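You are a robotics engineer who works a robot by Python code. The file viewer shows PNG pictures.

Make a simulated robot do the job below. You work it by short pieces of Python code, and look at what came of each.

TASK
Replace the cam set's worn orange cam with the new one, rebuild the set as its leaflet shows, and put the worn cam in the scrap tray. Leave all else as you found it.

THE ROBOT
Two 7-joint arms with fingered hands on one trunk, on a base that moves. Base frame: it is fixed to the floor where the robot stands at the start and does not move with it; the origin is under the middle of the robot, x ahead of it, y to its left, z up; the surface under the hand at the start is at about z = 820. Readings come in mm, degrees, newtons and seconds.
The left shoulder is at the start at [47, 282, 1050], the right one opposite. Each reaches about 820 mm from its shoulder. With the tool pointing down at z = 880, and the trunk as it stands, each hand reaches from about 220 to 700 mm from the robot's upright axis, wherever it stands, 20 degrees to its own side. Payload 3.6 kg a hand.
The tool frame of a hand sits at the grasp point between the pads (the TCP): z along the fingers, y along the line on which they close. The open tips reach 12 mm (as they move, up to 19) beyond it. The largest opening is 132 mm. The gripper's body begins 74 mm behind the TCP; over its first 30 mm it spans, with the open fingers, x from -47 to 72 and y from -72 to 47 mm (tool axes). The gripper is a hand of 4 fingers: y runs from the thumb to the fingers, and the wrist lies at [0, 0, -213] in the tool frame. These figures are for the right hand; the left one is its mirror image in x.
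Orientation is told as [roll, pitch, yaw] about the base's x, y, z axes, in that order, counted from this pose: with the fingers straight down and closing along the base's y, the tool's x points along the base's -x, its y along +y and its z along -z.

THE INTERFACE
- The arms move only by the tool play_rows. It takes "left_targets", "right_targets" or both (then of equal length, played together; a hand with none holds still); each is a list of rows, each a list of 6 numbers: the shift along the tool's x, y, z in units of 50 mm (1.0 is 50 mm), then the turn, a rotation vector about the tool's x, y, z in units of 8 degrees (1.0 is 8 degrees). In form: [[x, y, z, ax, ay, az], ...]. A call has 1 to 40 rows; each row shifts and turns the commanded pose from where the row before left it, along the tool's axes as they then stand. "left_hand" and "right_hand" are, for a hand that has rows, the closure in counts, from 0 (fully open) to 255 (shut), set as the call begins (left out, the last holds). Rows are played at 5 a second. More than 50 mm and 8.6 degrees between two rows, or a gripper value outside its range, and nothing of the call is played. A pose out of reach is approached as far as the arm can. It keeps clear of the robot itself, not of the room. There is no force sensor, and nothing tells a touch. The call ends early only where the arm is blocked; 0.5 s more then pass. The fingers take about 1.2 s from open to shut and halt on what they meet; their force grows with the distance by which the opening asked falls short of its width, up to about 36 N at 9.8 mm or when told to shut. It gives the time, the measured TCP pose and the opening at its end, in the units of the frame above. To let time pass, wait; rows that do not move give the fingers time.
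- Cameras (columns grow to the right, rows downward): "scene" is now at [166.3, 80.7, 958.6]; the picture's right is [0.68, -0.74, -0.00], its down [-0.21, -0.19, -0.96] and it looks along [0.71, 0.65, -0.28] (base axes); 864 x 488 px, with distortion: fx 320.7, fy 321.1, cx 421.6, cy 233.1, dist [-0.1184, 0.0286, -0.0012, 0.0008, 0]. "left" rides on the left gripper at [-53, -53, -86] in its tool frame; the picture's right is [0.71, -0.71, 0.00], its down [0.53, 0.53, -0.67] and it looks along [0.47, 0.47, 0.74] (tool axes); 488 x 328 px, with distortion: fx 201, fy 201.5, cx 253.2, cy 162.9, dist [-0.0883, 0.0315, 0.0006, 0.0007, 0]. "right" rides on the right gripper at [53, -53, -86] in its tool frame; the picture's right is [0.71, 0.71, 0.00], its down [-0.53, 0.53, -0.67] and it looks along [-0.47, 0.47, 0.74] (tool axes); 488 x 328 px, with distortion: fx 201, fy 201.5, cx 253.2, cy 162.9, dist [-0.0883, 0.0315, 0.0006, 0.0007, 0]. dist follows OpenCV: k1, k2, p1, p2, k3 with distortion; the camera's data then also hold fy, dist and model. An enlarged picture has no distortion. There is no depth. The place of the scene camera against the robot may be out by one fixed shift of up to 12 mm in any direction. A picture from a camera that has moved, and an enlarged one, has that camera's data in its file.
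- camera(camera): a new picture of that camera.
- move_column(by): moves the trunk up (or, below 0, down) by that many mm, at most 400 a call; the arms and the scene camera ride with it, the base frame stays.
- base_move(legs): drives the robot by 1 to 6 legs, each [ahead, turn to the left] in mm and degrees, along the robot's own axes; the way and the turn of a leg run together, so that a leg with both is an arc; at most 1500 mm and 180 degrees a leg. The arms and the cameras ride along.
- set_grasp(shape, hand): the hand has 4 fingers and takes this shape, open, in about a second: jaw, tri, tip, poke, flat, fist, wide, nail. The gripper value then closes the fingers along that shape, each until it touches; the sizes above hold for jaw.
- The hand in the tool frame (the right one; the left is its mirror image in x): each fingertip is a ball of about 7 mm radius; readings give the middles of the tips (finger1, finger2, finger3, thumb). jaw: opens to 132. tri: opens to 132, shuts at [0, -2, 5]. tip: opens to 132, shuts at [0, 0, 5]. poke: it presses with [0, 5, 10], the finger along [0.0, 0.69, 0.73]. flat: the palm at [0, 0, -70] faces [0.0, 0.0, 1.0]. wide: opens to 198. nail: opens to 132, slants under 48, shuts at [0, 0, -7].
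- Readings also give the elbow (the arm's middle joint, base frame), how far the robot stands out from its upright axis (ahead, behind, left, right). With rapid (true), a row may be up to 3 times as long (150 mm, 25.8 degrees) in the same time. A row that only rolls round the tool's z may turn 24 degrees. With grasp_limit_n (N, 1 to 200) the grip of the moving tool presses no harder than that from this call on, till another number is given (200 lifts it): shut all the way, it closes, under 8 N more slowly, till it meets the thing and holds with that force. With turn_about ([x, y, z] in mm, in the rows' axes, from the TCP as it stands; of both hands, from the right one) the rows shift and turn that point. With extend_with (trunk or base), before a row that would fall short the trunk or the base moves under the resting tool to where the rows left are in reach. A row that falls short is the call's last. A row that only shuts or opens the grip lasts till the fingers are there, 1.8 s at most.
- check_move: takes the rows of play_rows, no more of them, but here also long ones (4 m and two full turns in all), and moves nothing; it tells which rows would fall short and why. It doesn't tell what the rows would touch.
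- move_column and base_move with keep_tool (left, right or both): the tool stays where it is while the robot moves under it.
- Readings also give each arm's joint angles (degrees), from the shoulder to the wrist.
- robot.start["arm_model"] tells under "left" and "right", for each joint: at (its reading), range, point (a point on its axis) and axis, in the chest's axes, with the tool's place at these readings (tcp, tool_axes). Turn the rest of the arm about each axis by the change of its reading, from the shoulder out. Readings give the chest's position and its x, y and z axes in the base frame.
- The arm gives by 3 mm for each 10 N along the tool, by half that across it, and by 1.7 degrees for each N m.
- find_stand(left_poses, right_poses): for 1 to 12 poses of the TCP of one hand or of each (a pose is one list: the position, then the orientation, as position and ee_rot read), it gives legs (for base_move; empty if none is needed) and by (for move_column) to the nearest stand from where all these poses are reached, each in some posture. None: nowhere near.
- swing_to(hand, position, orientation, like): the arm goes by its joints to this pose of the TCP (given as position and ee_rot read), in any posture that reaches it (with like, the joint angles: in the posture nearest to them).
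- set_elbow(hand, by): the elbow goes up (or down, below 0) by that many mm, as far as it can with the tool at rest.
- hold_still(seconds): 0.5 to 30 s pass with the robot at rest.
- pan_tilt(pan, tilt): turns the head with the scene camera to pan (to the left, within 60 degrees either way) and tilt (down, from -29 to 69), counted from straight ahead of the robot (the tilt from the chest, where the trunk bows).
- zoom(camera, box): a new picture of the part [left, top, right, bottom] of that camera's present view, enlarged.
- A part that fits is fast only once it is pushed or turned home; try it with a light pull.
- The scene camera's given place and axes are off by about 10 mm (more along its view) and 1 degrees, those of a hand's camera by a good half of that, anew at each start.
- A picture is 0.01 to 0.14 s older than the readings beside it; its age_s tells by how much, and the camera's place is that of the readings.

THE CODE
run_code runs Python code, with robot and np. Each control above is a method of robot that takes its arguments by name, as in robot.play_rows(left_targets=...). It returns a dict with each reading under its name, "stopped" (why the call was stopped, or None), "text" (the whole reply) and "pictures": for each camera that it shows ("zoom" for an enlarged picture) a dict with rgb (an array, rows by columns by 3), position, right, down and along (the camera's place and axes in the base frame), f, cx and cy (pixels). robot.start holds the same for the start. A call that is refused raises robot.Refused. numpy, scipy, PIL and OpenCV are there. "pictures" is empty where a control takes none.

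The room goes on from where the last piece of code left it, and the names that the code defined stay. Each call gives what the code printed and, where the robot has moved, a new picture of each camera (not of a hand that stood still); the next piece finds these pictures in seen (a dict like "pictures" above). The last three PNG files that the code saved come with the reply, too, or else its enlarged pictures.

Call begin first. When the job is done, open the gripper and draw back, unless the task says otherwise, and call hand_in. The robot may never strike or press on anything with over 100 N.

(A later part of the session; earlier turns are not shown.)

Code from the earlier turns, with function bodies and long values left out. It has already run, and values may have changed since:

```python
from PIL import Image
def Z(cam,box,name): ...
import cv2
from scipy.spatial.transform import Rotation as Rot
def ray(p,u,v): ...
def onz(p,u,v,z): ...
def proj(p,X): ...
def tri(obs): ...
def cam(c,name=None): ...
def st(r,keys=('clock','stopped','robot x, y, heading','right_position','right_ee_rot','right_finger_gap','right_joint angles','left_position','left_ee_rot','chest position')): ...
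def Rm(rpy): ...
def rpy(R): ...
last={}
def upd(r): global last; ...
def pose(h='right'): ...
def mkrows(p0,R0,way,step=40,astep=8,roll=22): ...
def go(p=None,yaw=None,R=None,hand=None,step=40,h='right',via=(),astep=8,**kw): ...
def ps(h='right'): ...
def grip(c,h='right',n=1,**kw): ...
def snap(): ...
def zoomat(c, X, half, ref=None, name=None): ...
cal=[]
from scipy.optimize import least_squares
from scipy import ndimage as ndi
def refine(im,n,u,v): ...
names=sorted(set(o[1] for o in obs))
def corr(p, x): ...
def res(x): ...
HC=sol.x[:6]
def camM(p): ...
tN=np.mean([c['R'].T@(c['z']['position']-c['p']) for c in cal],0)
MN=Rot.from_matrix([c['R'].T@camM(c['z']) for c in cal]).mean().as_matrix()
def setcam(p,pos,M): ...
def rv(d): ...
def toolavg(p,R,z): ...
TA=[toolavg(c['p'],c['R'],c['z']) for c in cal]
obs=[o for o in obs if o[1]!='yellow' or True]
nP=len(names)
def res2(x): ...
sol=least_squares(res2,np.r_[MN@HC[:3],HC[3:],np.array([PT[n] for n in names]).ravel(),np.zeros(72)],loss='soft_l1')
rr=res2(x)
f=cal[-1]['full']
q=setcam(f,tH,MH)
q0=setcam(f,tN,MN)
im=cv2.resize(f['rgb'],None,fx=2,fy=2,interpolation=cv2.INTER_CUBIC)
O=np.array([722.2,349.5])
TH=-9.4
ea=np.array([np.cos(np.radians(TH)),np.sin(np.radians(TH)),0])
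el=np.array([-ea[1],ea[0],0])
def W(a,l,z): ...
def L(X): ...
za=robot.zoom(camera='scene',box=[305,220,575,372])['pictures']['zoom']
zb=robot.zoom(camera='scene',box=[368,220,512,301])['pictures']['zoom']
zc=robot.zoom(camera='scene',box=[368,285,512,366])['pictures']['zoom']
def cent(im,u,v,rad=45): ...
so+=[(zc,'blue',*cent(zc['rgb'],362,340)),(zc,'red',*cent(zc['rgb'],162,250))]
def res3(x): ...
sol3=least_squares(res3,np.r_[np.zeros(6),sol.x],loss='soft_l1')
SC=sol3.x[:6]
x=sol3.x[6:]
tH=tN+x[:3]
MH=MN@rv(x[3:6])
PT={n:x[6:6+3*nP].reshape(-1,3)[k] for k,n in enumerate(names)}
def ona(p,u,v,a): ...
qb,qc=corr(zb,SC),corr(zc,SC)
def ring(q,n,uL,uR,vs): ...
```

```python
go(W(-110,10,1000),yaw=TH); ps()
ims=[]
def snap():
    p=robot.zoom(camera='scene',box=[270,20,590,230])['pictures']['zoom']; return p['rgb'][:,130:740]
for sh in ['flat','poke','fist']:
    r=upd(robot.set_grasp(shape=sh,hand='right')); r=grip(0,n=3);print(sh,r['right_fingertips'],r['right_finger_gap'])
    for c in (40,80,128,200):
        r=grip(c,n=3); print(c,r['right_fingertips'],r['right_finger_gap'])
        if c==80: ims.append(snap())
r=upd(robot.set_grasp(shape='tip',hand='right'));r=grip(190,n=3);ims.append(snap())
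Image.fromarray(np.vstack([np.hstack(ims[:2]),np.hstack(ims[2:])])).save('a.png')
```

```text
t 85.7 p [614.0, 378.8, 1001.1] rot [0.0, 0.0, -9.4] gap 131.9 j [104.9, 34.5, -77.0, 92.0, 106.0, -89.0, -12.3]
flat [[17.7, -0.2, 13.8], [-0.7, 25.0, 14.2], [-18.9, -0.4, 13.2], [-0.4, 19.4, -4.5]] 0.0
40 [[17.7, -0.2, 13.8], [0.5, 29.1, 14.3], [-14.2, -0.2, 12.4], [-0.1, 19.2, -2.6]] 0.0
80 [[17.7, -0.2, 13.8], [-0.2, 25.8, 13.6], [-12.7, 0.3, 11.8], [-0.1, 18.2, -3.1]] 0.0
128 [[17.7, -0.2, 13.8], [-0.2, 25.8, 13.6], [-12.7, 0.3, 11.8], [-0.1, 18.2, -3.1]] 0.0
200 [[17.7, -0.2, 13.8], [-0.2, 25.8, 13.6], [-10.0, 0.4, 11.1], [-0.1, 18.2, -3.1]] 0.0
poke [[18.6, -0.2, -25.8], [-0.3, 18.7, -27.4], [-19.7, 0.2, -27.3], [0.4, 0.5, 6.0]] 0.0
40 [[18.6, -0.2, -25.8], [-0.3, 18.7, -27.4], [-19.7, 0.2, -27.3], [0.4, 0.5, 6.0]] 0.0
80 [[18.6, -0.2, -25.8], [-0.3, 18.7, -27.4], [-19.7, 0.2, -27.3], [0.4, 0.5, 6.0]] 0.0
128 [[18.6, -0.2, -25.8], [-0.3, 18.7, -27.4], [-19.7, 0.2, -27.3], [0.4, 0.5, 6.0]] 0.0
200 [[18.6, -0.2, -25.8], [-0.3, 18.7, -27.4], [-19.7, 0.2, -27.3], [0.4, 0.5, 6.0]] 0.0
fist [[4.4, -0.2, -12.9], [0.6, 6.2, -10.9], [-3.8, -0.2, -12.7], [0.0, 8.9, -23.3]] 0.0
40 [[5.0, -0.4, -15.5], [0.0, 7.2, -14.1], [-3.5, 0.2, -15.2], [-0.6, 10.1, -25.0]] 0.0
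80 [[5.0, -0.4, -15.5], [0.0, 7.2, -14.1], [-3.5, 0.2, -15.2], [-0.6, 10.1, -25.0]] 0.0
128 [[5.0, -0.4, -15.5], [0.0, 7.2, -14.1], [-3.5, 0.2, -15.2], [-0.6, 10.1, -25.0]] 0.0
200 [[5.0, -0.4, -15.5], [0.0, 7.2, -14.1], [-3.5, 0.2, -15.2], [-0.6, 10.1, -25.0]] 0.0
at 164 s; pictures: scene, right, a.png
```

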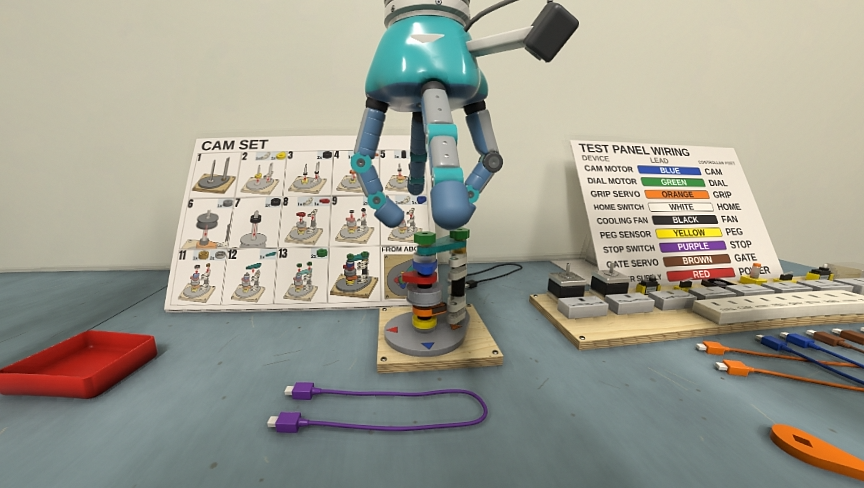

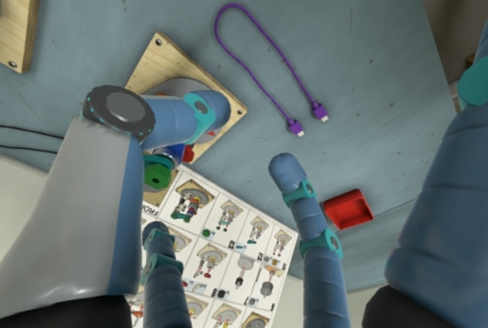

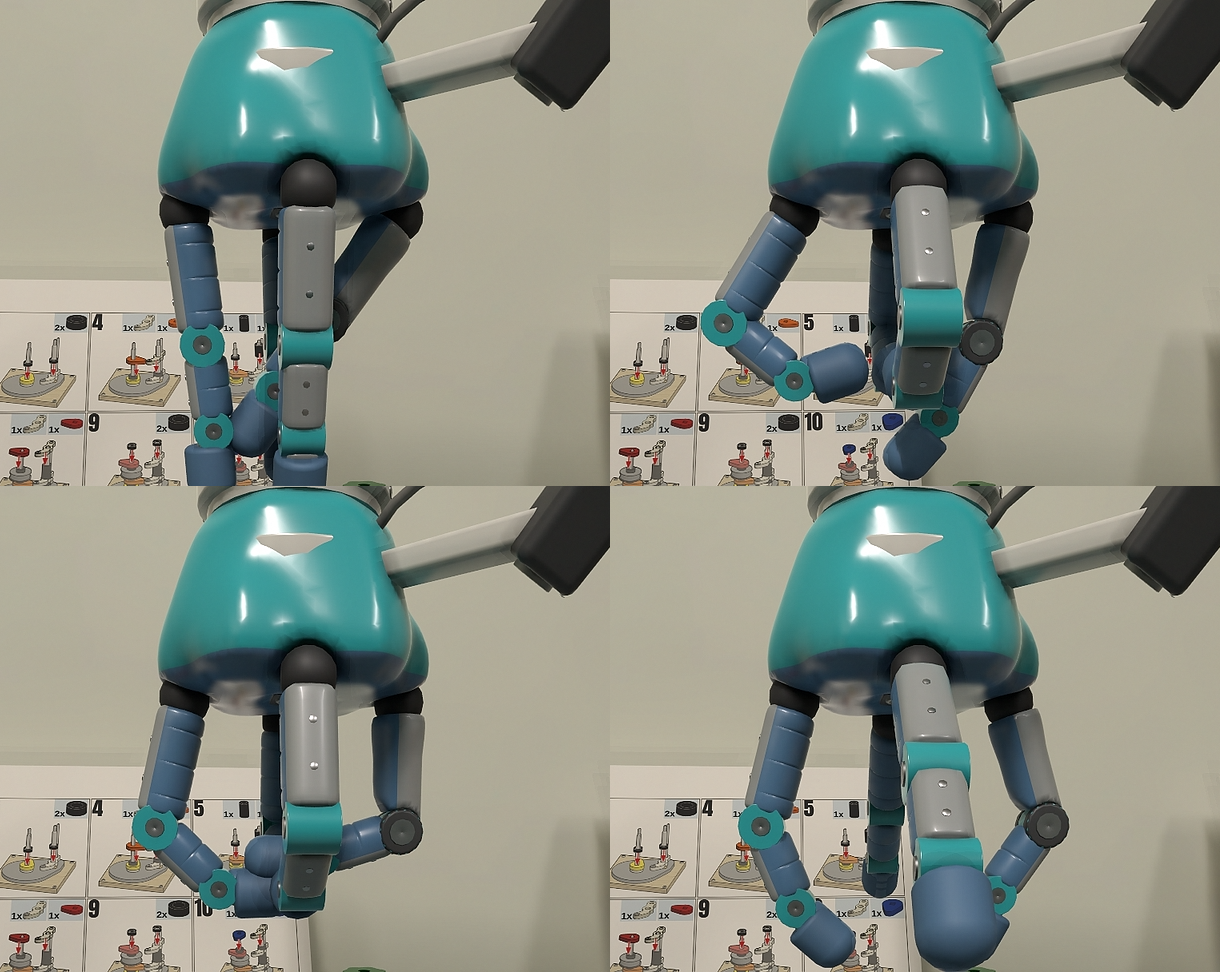

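```python
upd(robot.set_grasp(shape='jaw',hand='right')); r=grip(0,n=2); print(r['right_fingertips'])
CMD={'right':list(pose())}
LOG=[]
def mv(p=None,yaw=None,R=None,hand=None,step=30,h='right',via=(),astep=8,settle=1,**kw):
    p0,R0_=CMD[h]
    p=p0 if p is None else np.array(p,float)
    if R is None: R=Rm([0,0,yaw]) if yaw is not None else R0_
    rows=mkrows(p0,R0_,list(via)+[(p,R)],step,astep)+[[0]*6]*settle
    for i in range(0,len(rows),40):
        a={h+'_targets':rows[i:i+40]}
        if hand is not None: a[h+'_hand']=int(round(hand))
        r=upd(robot.play_rows(**a,**kw))
        if r['stopped']:
            print('STOPPED',r['stopped']); CMD[h]=list(pose(h)); raise RuntimeError(r['stopped'])
    CMD[h]=[p,R]
    pm,Rm_=pose(h); e=np.r_[pm-p,np.degrees(Rot.from_matrix(Rm_@R.T).as_rotvec())]
    LOG.append((p,R,e)); return e
E=[]
for d in [(0,0,1000),(3,0,1000),(0,3,1000),(0,0,995),(-3,0,995),(0,-3,990),(0,0,990),(0,0,985)]:
    e=mv(W(*d),yaw=TH-32,hand=170);E.append(e);print(e)
print(np.mean(E,0),np.std(E,0));ps();print(last['right_fingertips'])
```

```text
[[73.0, -1.0, 5.5], [-0.1, 73.2, 4.8], [-73.0, 0.3, 4.6], [0.1, -73.1, 5.4]]
[-0.6  -2.5   0.7  -0.06 -0.22 -0.2 ]
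[-0.76 -0.01  1.5  -0.06 -0.22 -0.2 ]
[ 0.51 -2.46 -0.9  -0.06 -0.22 -0.2 ]
[-0.3   0.4   0.8  -0.06 -0.22 -0.2 ]
[-0.44 -0.49  1.   -0.06 -0.22 -0.2 ]
[-1.91 -0.74 -0.8  -0.06 -0.22 -0.2 ]
[-0.6  -1.8  -0.4  -0.06 -0.22 -0.2 ]
[-1.1  -2.6   0.   -0.06 -0.22 -0.2 ]
[-0.65 -1.28  0.24 -0.06 -0.22 -0.2 ] [0.64 1.13 0.83 0.   0.   0.  ]
t 172.3 p [721.1, 346.9, 985.0] rot [0.1, -0.2, -41.6] gap 42.2 j [104.5, 25.3, -81.1, 59.8, 104.8, -90.7, -3.6]
[[29.4, -0.3, 5.4], [0.7, 27.9, 5.3], [-28.3, -0.6, 4.8], [-0.3, -28.1, 6.1]]
at 172 s; pictures: scene, right
```

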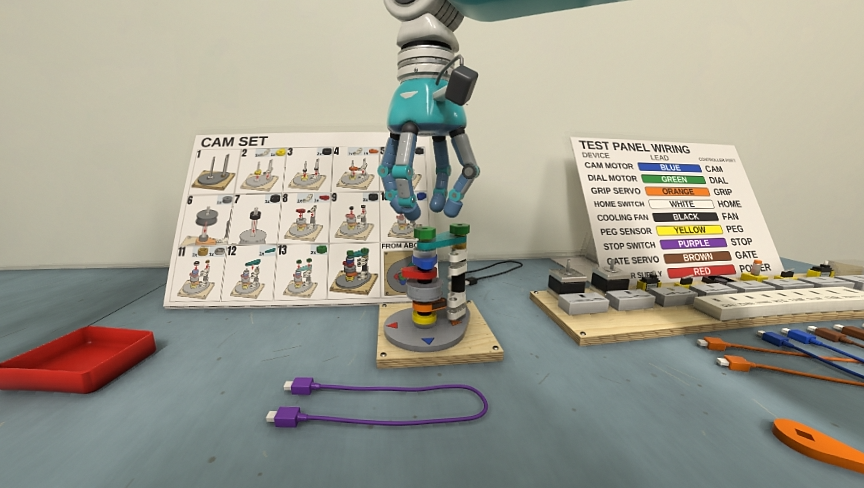

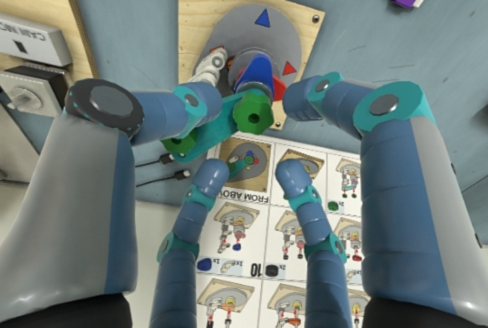

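```python
def Rtrue(): return pose()[1]
def hc(z,p=None,R=None):
    if p is None: p=CMD['right'][0]+OFF
    if R is None: R=Rtrue()
    return setcam(z,p+R@tH,R@MH)
OFF=np.mean(E,0)[:3]
FULL={'right':seen['right'],'scene':seen['scene']}
def hz(X,half,name=None):
    # calibrated hand-camera zoom round a world point
    ref=hc(FULL['right']); z=zoomat('right',X,half,ref,name); return hc(z)
def ortho(q,C,half=10,res=0.1):
    n=int(2*half/res)+1;g=(np.arange(n)-(n-1)/2)*res
    A,B=np.meshgrid(-g,-g,indexing='ij') # rows: -a ; cols: -l
    P=np.array(C)[None]+A.reshape(-1,1)*ea+B.reshape(-1,1)*el
    uv=proj(q,P).reshape(n,n,2).astype(np.float32)
    im=cv2.remap(q['rgb'],uv[...,0],uv[...,1],cv2.INTER_CUBIC,borderMode=cv2.BORDER_CONSTANT)
    return im,P.reshape(n,n,3)
def detect(q,n):
    im,P=ortho(q,PT[n],11,0.2);f=im.astype(float);N=len(f);yy,xx=np.mgrid[:N,:N]-(N-1)/2;rr=np.hypot(xx,yy)*0.2
    R_,G,B=f[...,0],f[...,1],f[...,2]
    if n in('blue','red','yellow'):
        s_={'blue':B-(R_+G)/2,'red':R_-(G+B)/2,'yellow':(R_+G)/2-B}[n]
        c=np.median(s_[rr<1.5]);bg=np.median(s_[(rr>9)&(rr<11)])
        if c-bg<25: return None
        m=s_>(c+bg)/2;lab,_=ndi.label(m);k=lab[N//2,N//2]
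        if k==0: return None
        m=lab==k;area=m.sum()*0.04
        return P[m].mean(0),area,im
    g=f.mean(2);gs=ndi.gaussian_filter(g,3);gs[rr>3]=999;i,j=np.unravel_index(gs.argmin(),gs.shape)
    r2=np.hypot(xx-xx[i,j],yy-yy[i,j])*0.2
    lo=gs[i,j];hi=np.median(g[(r2>2)&(r2<2.8)]);m=(g<lo+0.4*(hi-lo))&(r2<2.4);lab,_=ndi.label(m);m=lab==lab[i,j]
    return P[m].mean(0),m.sum()*0.04,im
ims=[]
for n in ['blue','red','FL','FR','BL','BR']:
    q=hz(PT[n],41);d=detect(q,n)
    if d: print(n,L(d[0])-L(PT[n]),d[1]);ims.append(d[2])
Image.fromarray(np.hstack(ims)).resize((len(ims)*222,222)).save('a.png')
q=hz(PT['n1'],60)
im=q['rgb'].copy()
def circ(im,q,C,r,col=(255,0,0),sc=1):
    t=np.linspace(0,2*np.pi,60);P=np.array(C)+r*np.stack([np.cos(t),np.sin(t),0*t],1)
    uv=(proj(q,P)+0.5)*sc-0.5
    cv2.polylines(im,[np.round(uv*16).astype(np.int32)],True,col,1,cv2.LINE_AA,4)
im=cv2.resize(im,None,fx=2,fy=2,interpolation=cv2.INTER_CUBIC)
circ(im,q,PT['n1'],3.4,sc=2);circ(im,q,PT['n1'],13,sc=2);Image.fromarray(im).save('b.png')
```

```text
blue [-0.41 -0.59  0.  ] 92.16
red [-0.3  -0.35  0.  ] 93.28
FL [-0.16 -0.26 -0.  ] 9.08
FR [ 0. -0.  0.] 492.84000000000003
BL [1.09 0.04 0.  ] 8.88
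BR [-0.94  0.28  0.  ] 6.04
at 172 s; pictures: a.png, b.png
```

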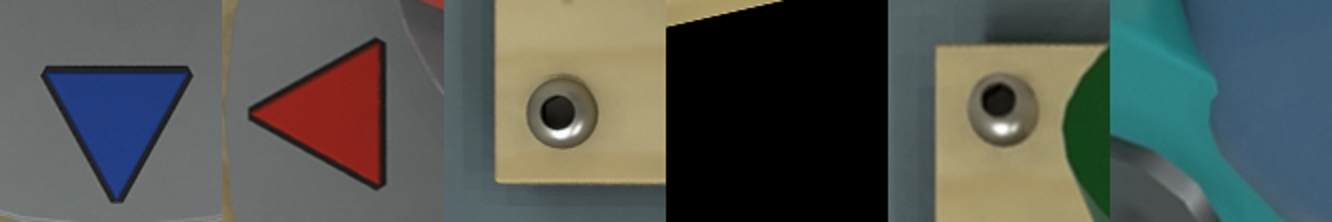

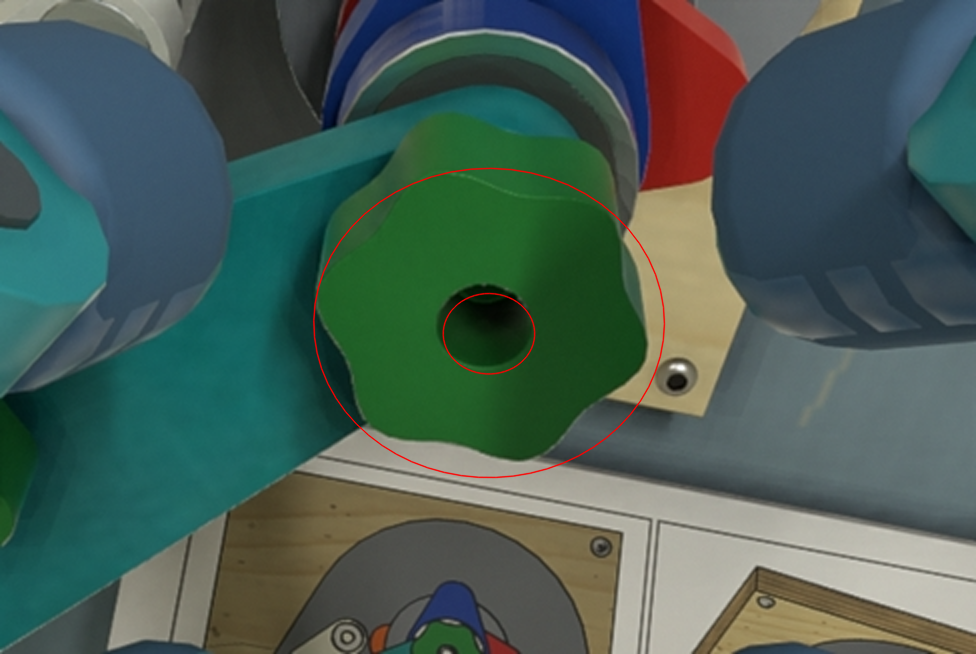

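```python
OFF=OFF+0.4*ea+0.4*el
def M(a,l,z,psi=None,**kw):
    # move true TCP to local (a,l,z), yaw psi relative to the set
    p=W(a,l,z)-OFF
    if psi is None: return mv(p,**kw)
    R1_=Rm([0,0,TH+psi])@RC
    via=list(kw.pop('via',[]))
    d=psi-CUR['psi']
    if abs(d)>150:
        p0=CMD['right'][0]
        via=[((p0*(3-k)+p*k)/3,Rm([0,0,TH+CUR['psi']+d*k/3])@RC) for k in(1,2)]
    e=mv(p,R=R1_,via=via,**kw);CUR['psi']=psi;return e
RC=np.eye(3);CUR={'psi':-32}
def cnt(g): return 255*(1-g/132)
def sz(X,half,name=None):
    ref=corr(cam('scene'),SC); z=zoomat('scene',X,half,ref,name); return corr(z,SC)
e=M(0,0,985,-167,hand=cnt(36));print(e-np.r_[OFF,0,0,0]);ps()
e=M(0,0,958,step=8);print(e-np.r_[OFF,0,0,0]);ps();print(last['right_fingertips'])
q=hz(PT['n1'],60);im=cv2.resize(q['rgb'],None,fx=2,fy=2,interpolation=cv2.INTER_CUBIC)
circ(im,q,PT['n1'],3.6,sc=2);Image.fromarray(im).save('b.png')
s_=sz(W(0,-15,945),72,'a')
```

```text
[-0.8  -0.8  -0.8   0.01 -0.1  -0.3 ]
t 176.1 p [721.4, 348.7, 984.2] rot [0.0, 0.1, -176.7] gap 35.5 j [109.1, 25.5, -90.7, 59.7, 113.3, -85.6, 129.8]
[-1.2  -1.4  -1.7   0.11 -0.09 -0.2 ]
t 177.4 p [721.0, 348.1, 956.3] rot [-0.1, 0.1, -176.6] gap 35.5 j [107.5, 25.2, -93.0, 61.4, 113.1, -82.1, 130.3]
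[[24.7, 0.5, 5.1], [0.0, 24.3, 5.2], [-25.5, 0.6, 5.5], [-0.6, -25.0, 5.2]]
at 177 s; pictures: scene, right, b.png, a.png
```

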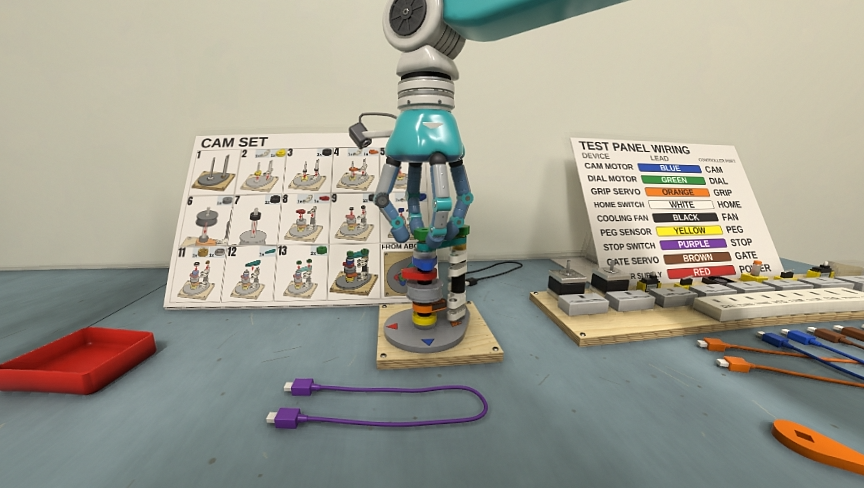

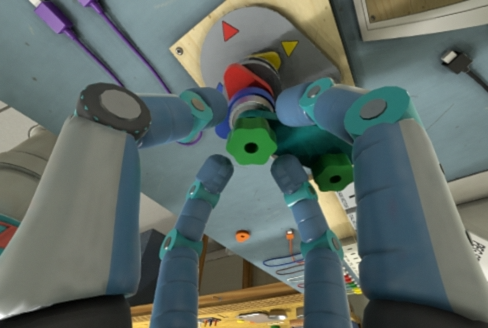

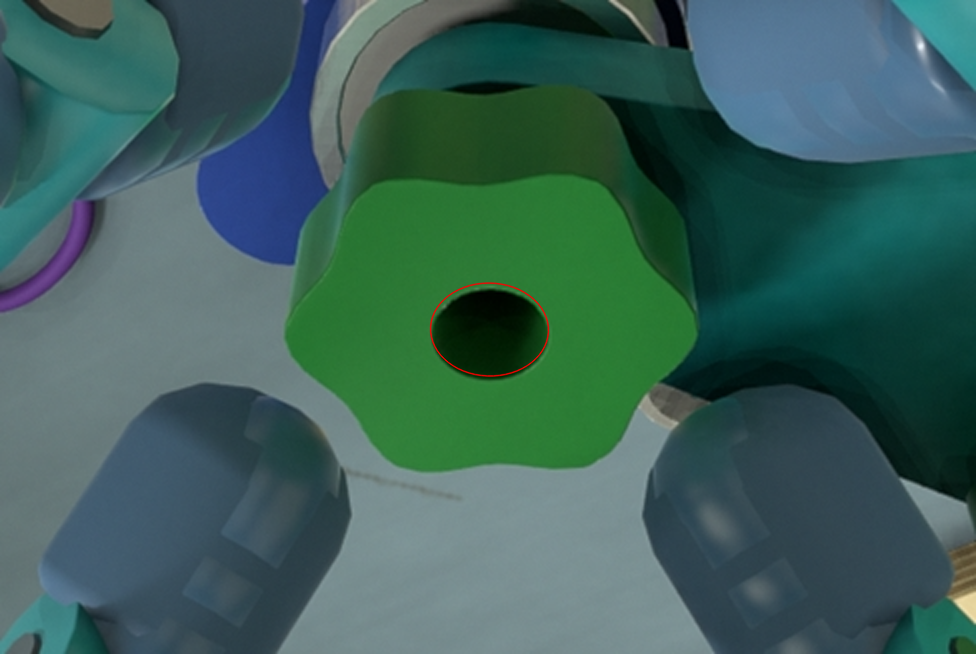

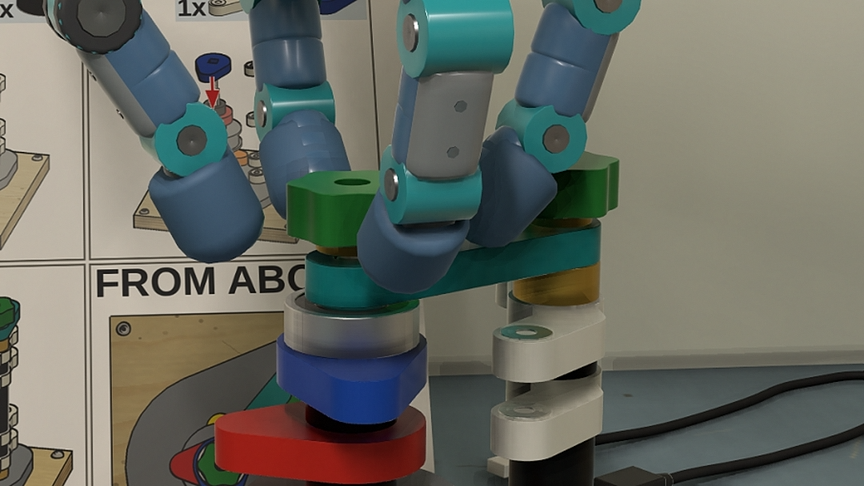

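```python
M(0,0,959)
r=grip(255,n=1,grasp_limit_n=15);ps();print(last['right_fingertips'])
sz(W(0,-15,945),72,'a')
M(0,0,959.2,-77,astep=6);ps();print(last['right_fingertips'])
sz(W(0,-15,945),72,'b');hz(PT['n1'],60,'c');
```

```text
t 179.9 p [722.4, 349.7, 958.2] rot [-0.1, 0.0, -176.6] gap 20.0 j [107.5, 25.2, -92.9, 61.4, 113.2, -82.2, 130.3]
[[15.7, 0.6, 4.5], [-0.2, 14.7, 5.2], [-15.9, -0.4, 5.4], [-0.3, -16.8, 5.4]]
t 183.5 p [723.0, 348.6, 959.0] rot [0.1, 0.1, -86.6] gap 19.9 j [104.4, 25.2, -86.1, 61.0, 107.3, -86.1, 41.5]
[[15.7, 0.6, 4.5], [-0.2, 14.7, 5.2], [-15.9, -0.4, 5.4], [-0.3, -16.8, 5.4]]
at 183 s; pictures: scene, right, a.png, b.png, c.png
```

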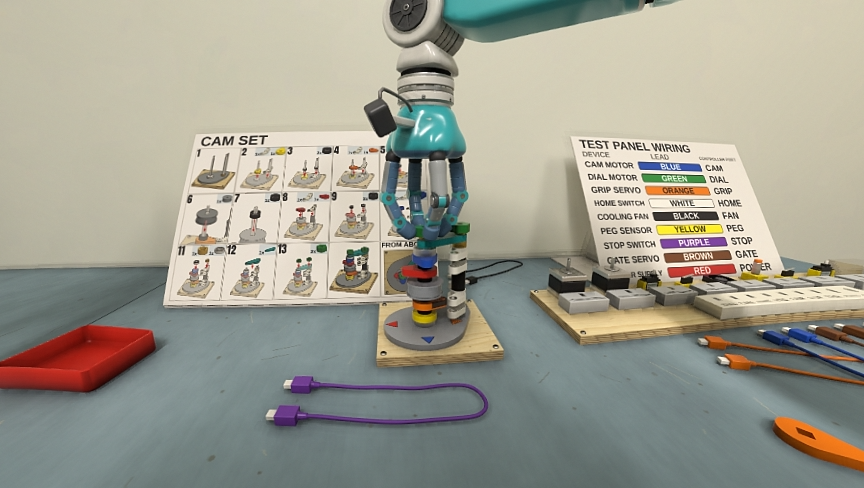

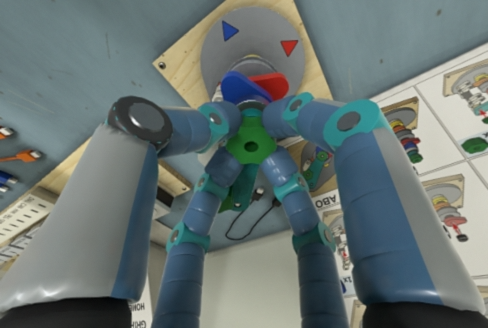

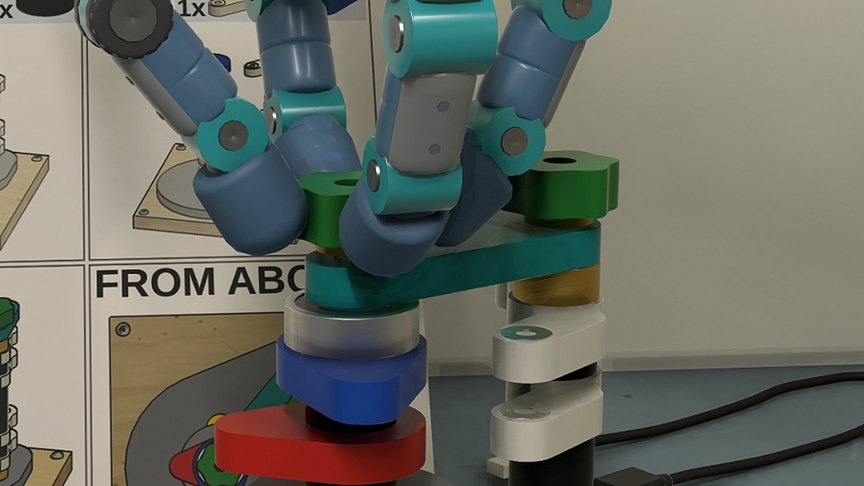

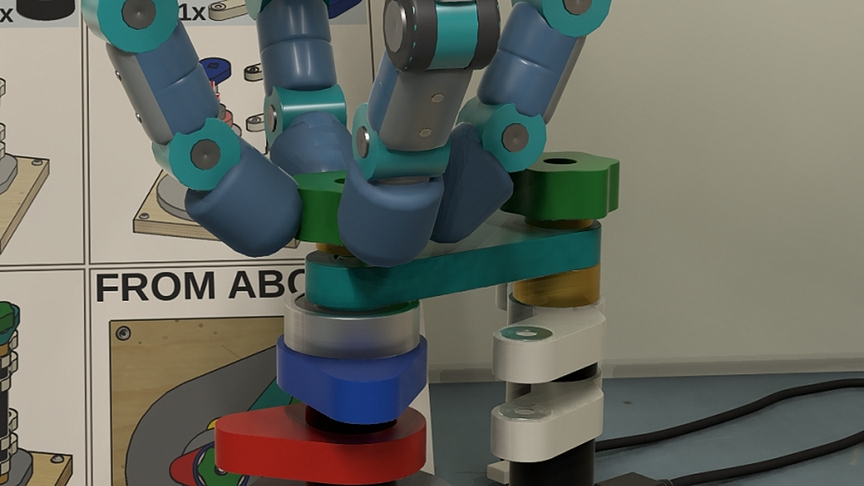

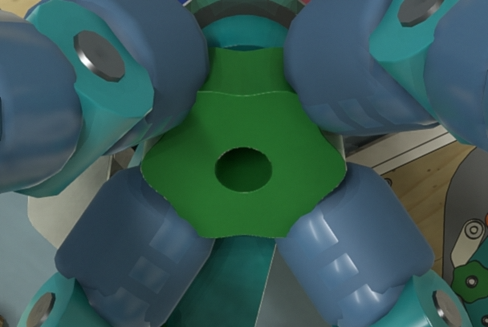

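```python
M(0,0,959.7,103,astep=8);ps()
hz(PT['n1'],60,'c')
grip(cnt(34));ps()
s_=sz(W(0,-15,945),72,'a')
q=hz(PT['n1'],41,'b')
```

```text
t 189.0 p [721.0, 347.9, 959.6] rot [0.2, 0.0, 93.5] gap 19.8 j [99.7, 24.5, -75.9, 61.1, 98.5, -92.1, -137.3]
t 190.7 p [721.5, 349.5, 959.1] rot [0.1, 0.0, 93.4] gap 33.2 j [99.8, 24.4, -75.9, 60.8, 98.5, -92.1, -137.4]
at 191 s; pictures: scene, right, c.png, a.png, b.png
```

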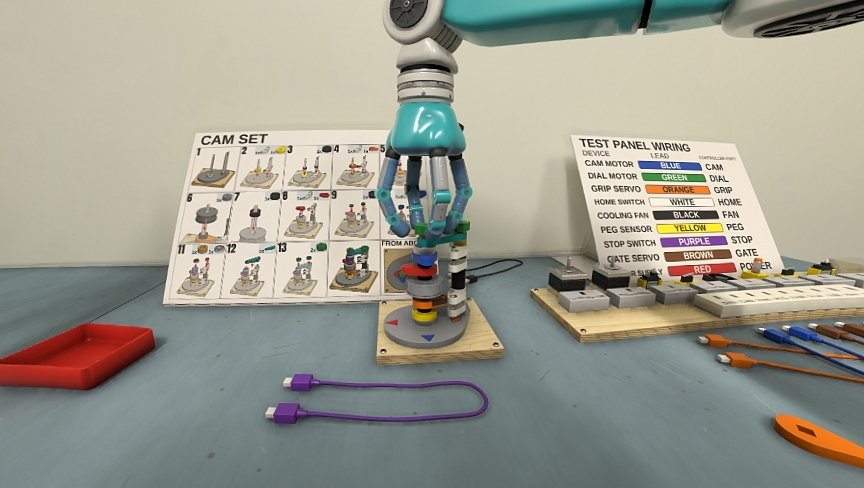

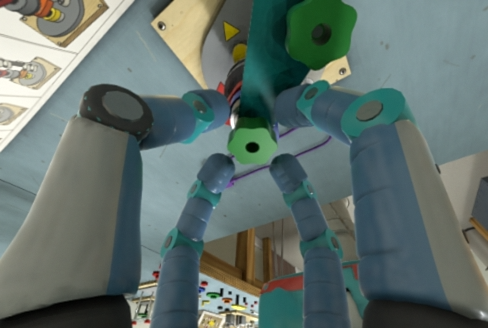

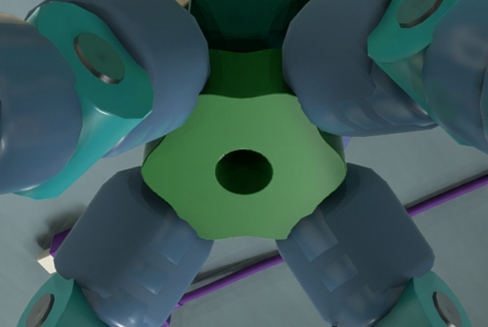

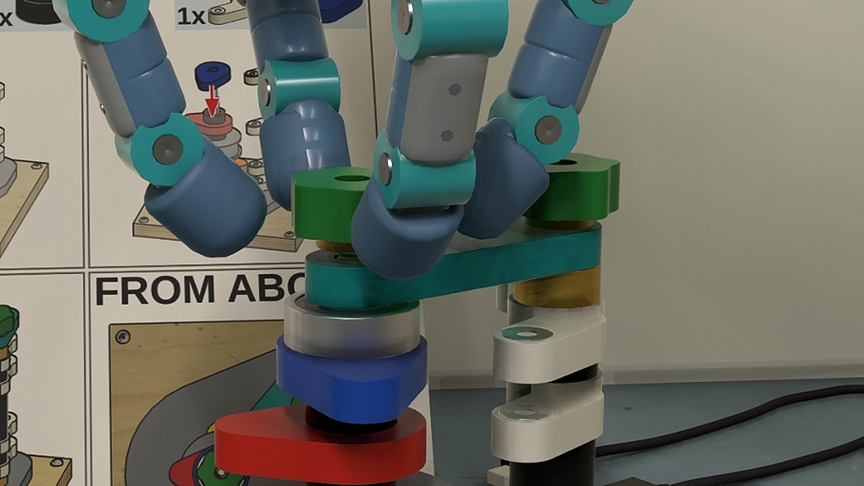

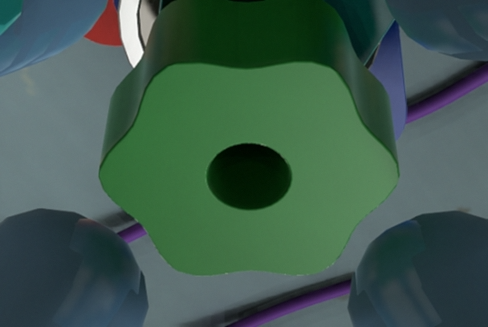

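```python
def crop(q,X,w=150,h=110,sc=1):
    u,v=proj(q,X);im=cv2.getRectSubPix(q['rgb'],(2*w,2*h),(float(u),float(v)))
    return cv2.resize(im,None,fx=sc,fy=sc,interpolation=cv2.INTER_CUBIC)
def stroke(a,l,z0,dz,p0=-172,p1=128,pull=2.0,force=15):
    M(a,l,z0,p0,hand=cnt(34))
    grip(255,grasp_limit_n=force);g=last['right_finger_gap']
    M(a,l,z0+dz,p1)
    i1=crop(sz(W(a,l,950),72),W(a,l,950),sc=2)
    i2=i1
    if pull:
        M(a,l,z0+dz+pull,settle=2)
        i2=crop(sz(W(a,l,950),72),W(a,l,950),sc=2)
        M(a,l,z0+dz)
    print('gap',g,end=' ');ps()
    return np.hstack([i1,i2])
im=stroke(0,0,959.8,1.0);Image.fromarray(im).save('a.png')
```

```text
gap 19.2 t 209.9 p [721.1, 350.1, 958.7] rot [0.1, 0.0, 118.1] gap 19.6 j [97.3, 23.6, -74.3, 60.8, 95.9, -92.2, -162.0]
at 210 s; pictures: scene, right, a.png
```

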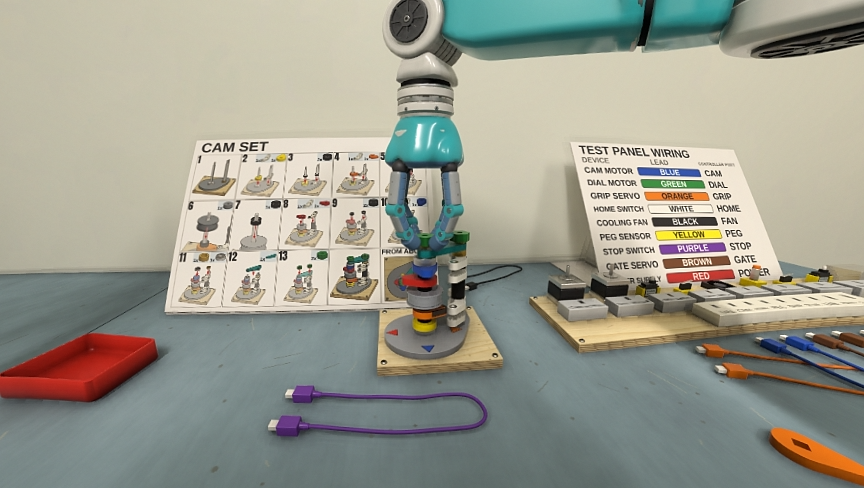

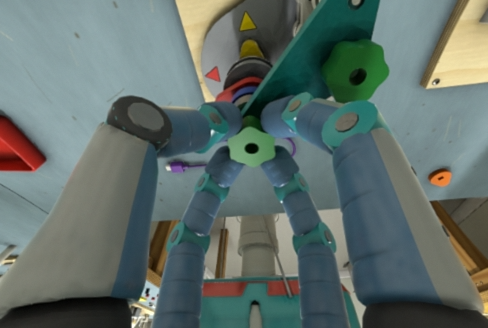

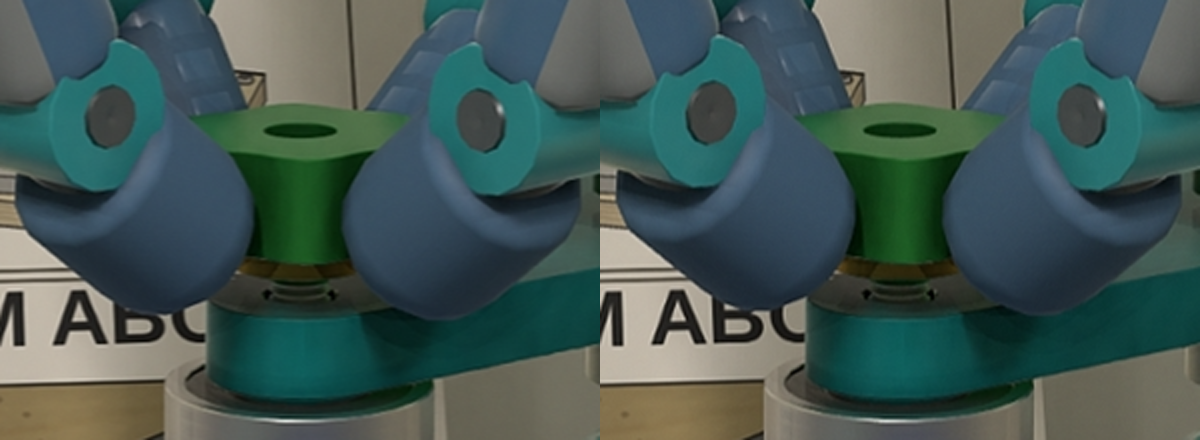

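```python
def shift(i1,i2,box,rng=40):
    x0,y0,x1,y1=box;t=i1[y0:y1,x0:x1];S=i2[max(0,y0-rng):y1+rng,x0-12:x1+12]
    m=cv2.matchTemplate(S,t,cv2.TM_SQDIFF_NORMED);j,i=np.unravel_index(m.argmin(),m.shape)
    return j+max(0,y0-rng)-y0
def pulled(im,ref=(260,375,420,425)):
    i1,i2=im[:,:600],im[:,600:]
    g=i1.astype(float);m=(g[...,1]>1.5*g[...,0])&(g[...,1]>1.5*g[...,2]);m[:,:280]=0;m[:,320:]=0
    top=np.where(m.sum(1)>20)[0].min()
    d=shift(i1,i2,(255,max(top-2,0),345,top+60));b=shift(i1,i2,ref,12)
    return (b-d)/10.3,top
print(pulled(im))
zn=960.6;ims=[]
for k in range(4):
    im=stroke(0,0,zn,0.83);zn+=0.83;ims.append(im);pl=pulled(im);print(k,zn,pl)
    if pl[0]>0.8: break
Image.fromarray(np.vstack(ims[-3:])).save('a.png')
```

```text
(np.float64(0.0), np.int64(122))
gap 20.0 t 229.5 p [721.8, 349.3, 959.0] rot [-0.1, 0.1, 118.2] gap 20.0 j [95.7, 23.2, -72.4, 61.0, 93.7, -92.8, -161.9]
0 961.4300000000001 (np.float64(0.0), np.int64(114))
gap 17.3 t 250.1 p [721.0, 349.5, 959.5] rot [-0.4, 0.0, 118.1] gap 18.3 j [92.7, 22.4, -68.2, 61.3, 89.3, -94.6, -161.7]
1 962.2600000000001 (np.float64(0.0), np.int64(106))
gap 19.3 t 269.9 p [721.8, 349.4, 958.5] rot [-0.2, -0.2, 118.1] gap 19.9 j [92.6, 22.3, -68.1, 61.0, 89.2, -94.7, -161.8]
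2 963.0900000000001 (np.float64(0.0), np.int64(87))
gap 20.2 t 289.7 p [722.7, 349.5, 959.6] rot [0.0, -0.1, 118.3] gap 19.7 j [93.1, 22.1, -67.8, 60.6, 89.2, -95.4, -162.1]
3 963.9200000000002 (np.float64(2.233009708737864), np.int64(97))
at 290 s; pictures: scene, a.png
```

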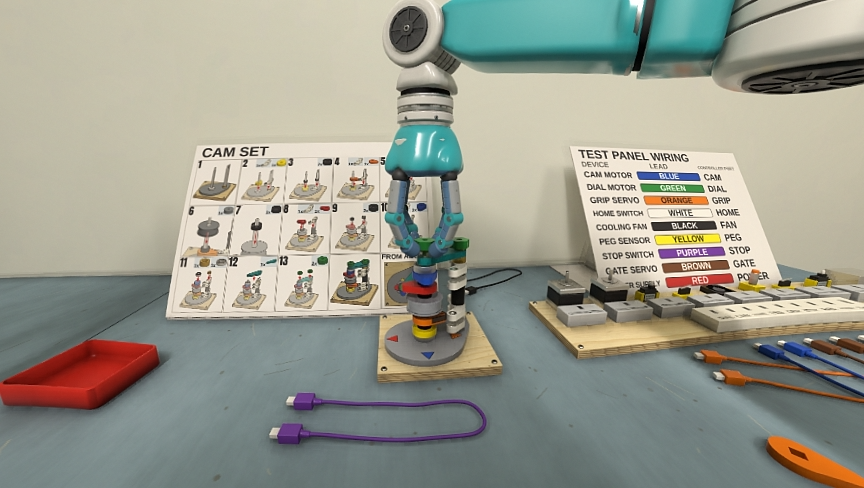

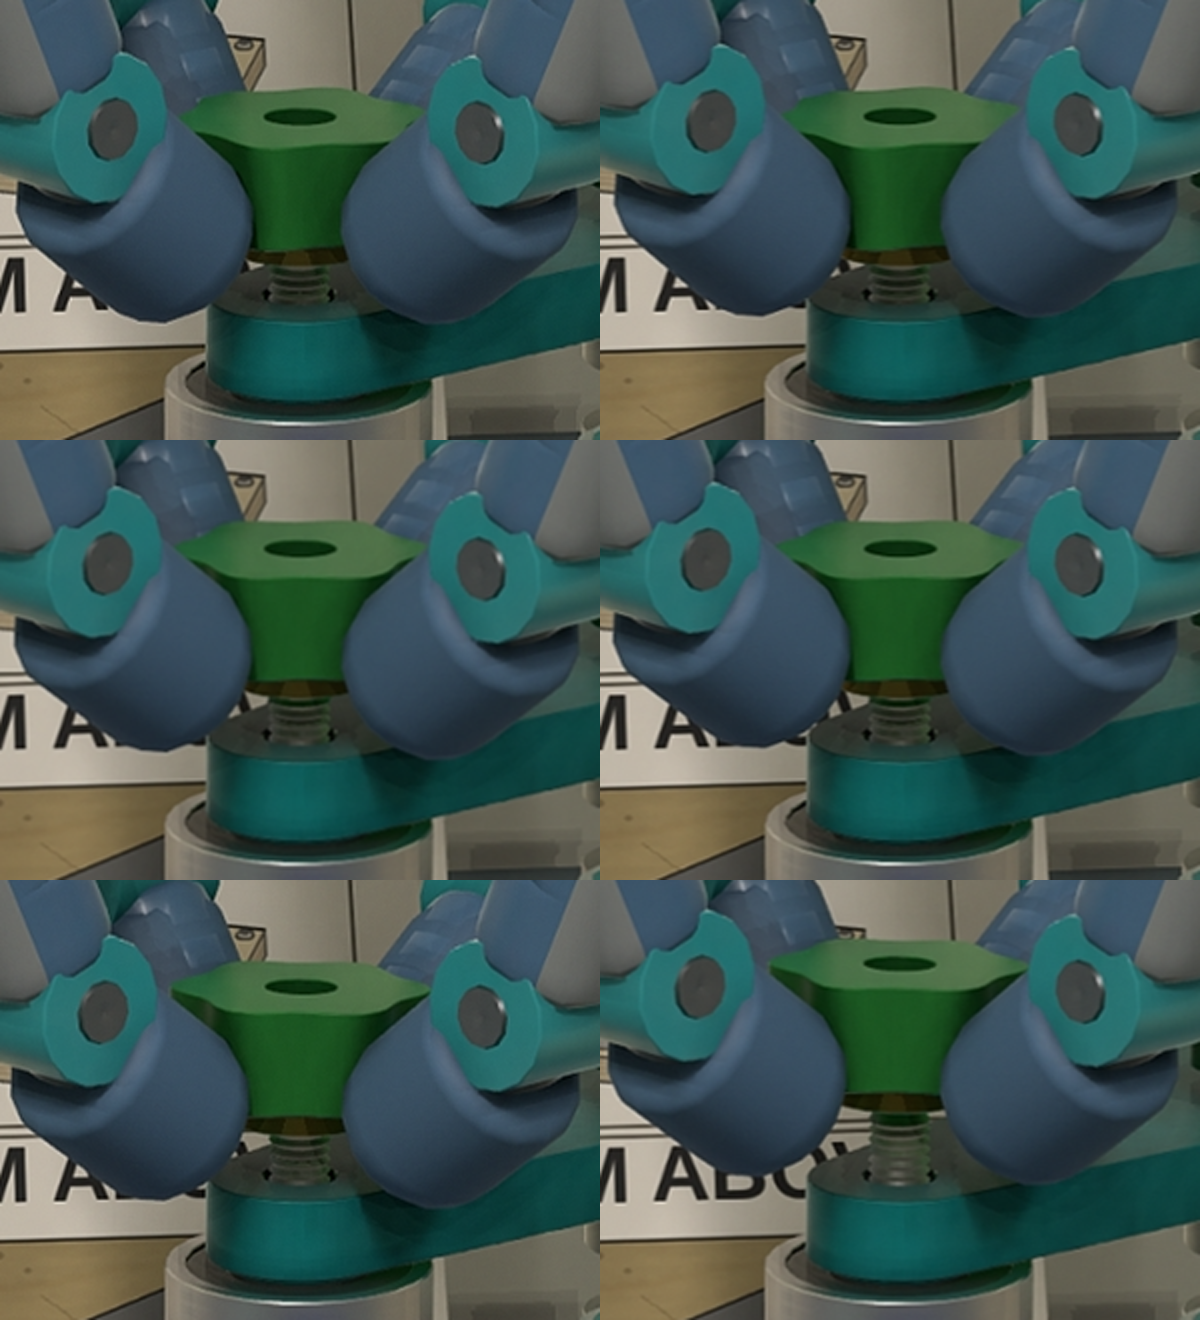

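```python
E=[M(0,0,z,step=5) for z in (968,973,978,983,988,993)]
print(np.array(E)-np.r_[OFF,0,0,0]);ps();print(last['chest position'],last['chest axes'])
s_=sz(W(0,-15,955),72,'a')
print(ona(s_,432,243,0))
q=hz(W(0,0,960),60,'b')
```

```text
[[-0.4  -0.7  -5.9   0.09  0.05 -0.2 ]
 [-0.   -0.2  -5.4   0.09  0.05 -0.3 ]
 [-0.7   1.   -5.7   0.09  0.05 -0.3 ]
 [-0.7   0.2  -5.3   0.09  0.05 -0.3 ]
 [-0.6   0.7  -6.    0.09  0.05 -0.3 ]
 [-0.7   1.1  -4.2   0.09  0.05 -0.3 ]]
t 295.1 p [721.5, 350.6, 988.8] rot [0.0, -0.1, 118.3] gap 20.4 j [95.6, 22.2, -66.3, 59.2, 90.4, -98.0, -162.7]
[205.2, 491.0, 1113.7] [[0.9817, -0.1853, -0.0427], [0.1855, 0.9826, -0.0001], [0.042, -0.0078, 0.9991]]
[  0.   -15.4  954.71]
at 295 s; pictures: scene, right, a.png, b.png
```

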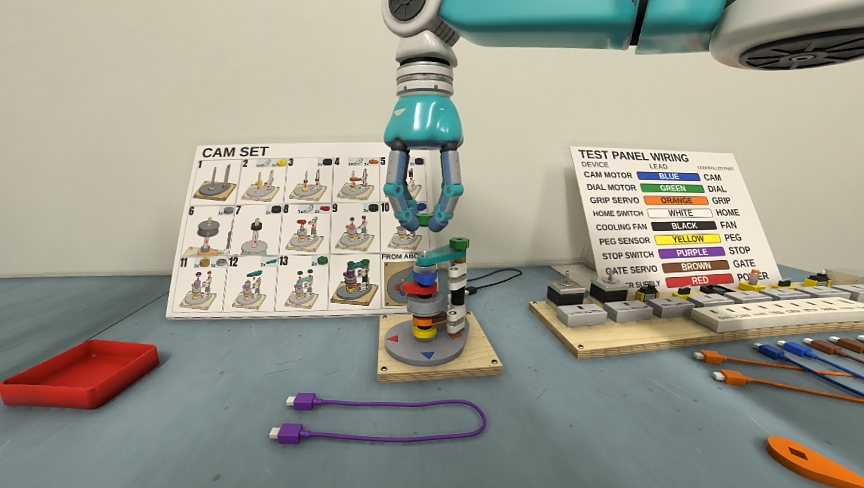

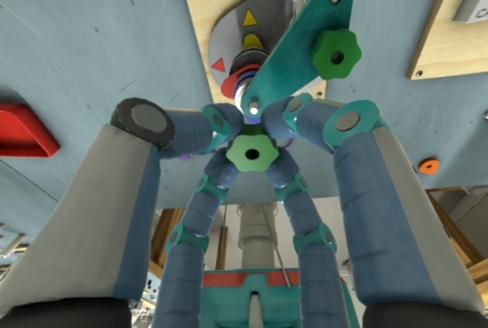

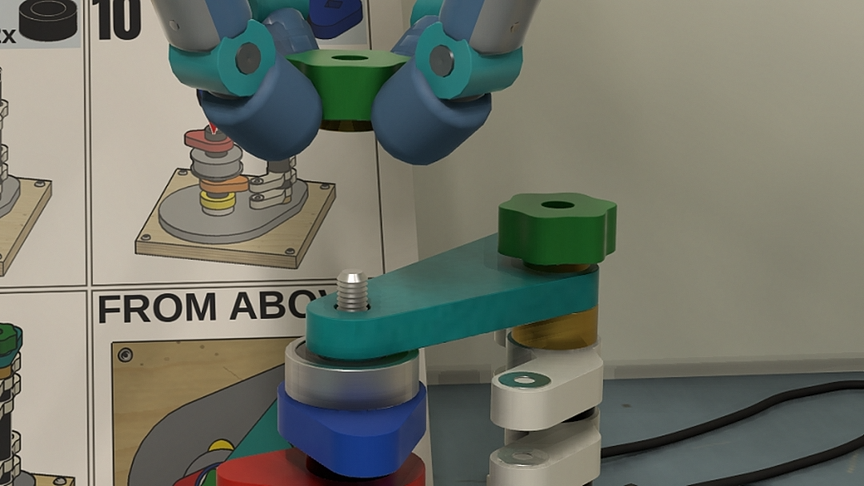

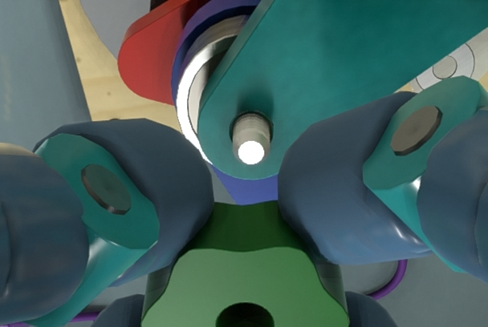

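```python
OFF=OFF+np.mean(np.array(E)[:,:3]-OFF,0)*[0.5,0.5,1]
upd(robot.pan_tilt(pan=-5,tilt=35))
def tmap(name='a',z=820):
    q=corr(cam('scene'),SC)
    A,B=np.meshgrid(np.arange(150,-320,-0.7),np.arange(420,-380,-0.7),indexing='ij')
    P=np.r_[O,z][None]+A.reshape(-1,1)*ea+B.reshape(-1,1)*el
    uv=proj(q,P).reshape(*A.shape,2).astype(np.float32)
    im=cv2.remap(q['rgb'],uv[...,0],uv[...,1],cv2.INTER_CUBIC)
    for a in range(-300,150,50):
        y=int((150-a)/0.7);cv2.line(im,(0,y),(im.shape[1],y),(255,255,0),1);cv2.putText(im,str(a),(0,y-2),0,0.4,(255,255,255))
    for l in range(-350,420,50):
        x=int((420-l)/0.7);cv2.line(im,(x,0),(x,im.shape[0]),(255,255,0),1);cv2.putText(im,str(l),(x+2,12),0,0.4,(255,255,255))
    Image.fromarray(im).save(name+'.png');return im
MAP0=tmap();print(mv()-np.r_[OFF,0,0,0])
```

```text
[-0.54  0.93  1.02  0.09  0.05 -0.3 ]
at 297 s; pictures: scene, a.png
```

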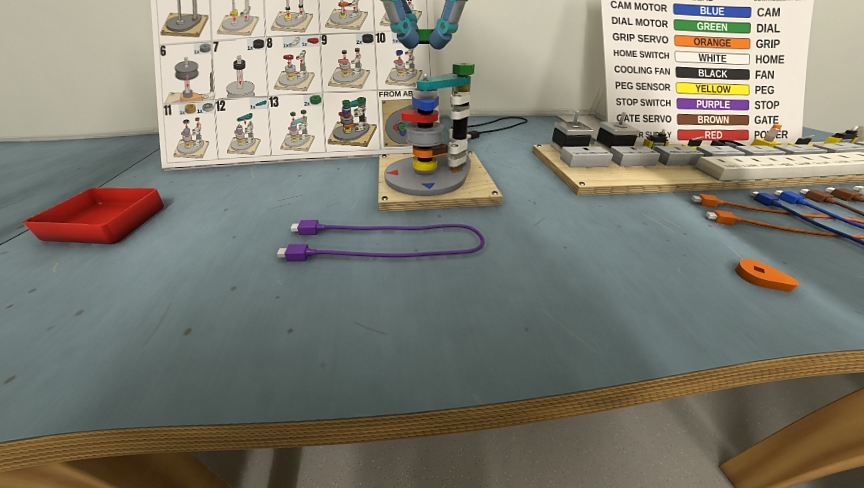

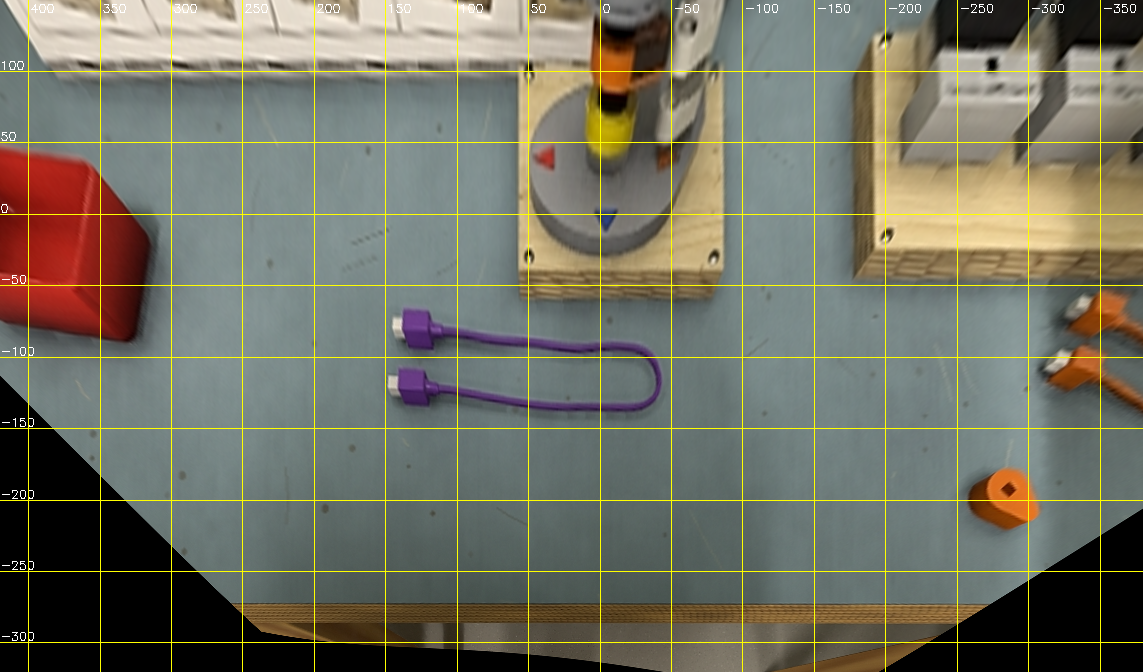

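```python
def est(n=4,amp=1.5,gain=1.0,show=True):
    # average the noisy readings over a few tiny up/down moves
    global OFF,RC
    p,R=CMD['right'];E=[]
    for k in range(n):
        E.append(mv(p+[0,0,amp*((k+1)%2)],settle=1))
    if n%2: mv(p)
    d=np.mean(E,0)-np.r_[OFF,0,0,0]
    OFF=OFF+gain*d[:3]
    if show: print('est',d)
    return d
M(-100,60,1000,38)
M(-200,130,960,38);ps()
M(-200,130,860,38);est()
M(-200,130,840,step=8);ps()
s_=sz(W(-200,130,830),72,'a');q=hz(W(-200,130,830),70,'b')
```

```text
t 302.0 p [548.9, 509.3, 960.4] rot [0.0, -0.2, 28.4] gap 19.0 j [98.0, 11.7, -66.1, 90.6, 93.0, -96.1, -30.6]
est [ 0.63  0.33  0.23  0.18 -0.13 -0.2 ]
t 308.4 p [546.6, 509.5, 839.2] rot [0.1, -0.2, 28.4] gap 20.2 j [87.5, 8.5, -77.2, 90.2, 82.1, -86.3, -30.9]
at 308 s; pictures: scene, right, a.png, b.png
```

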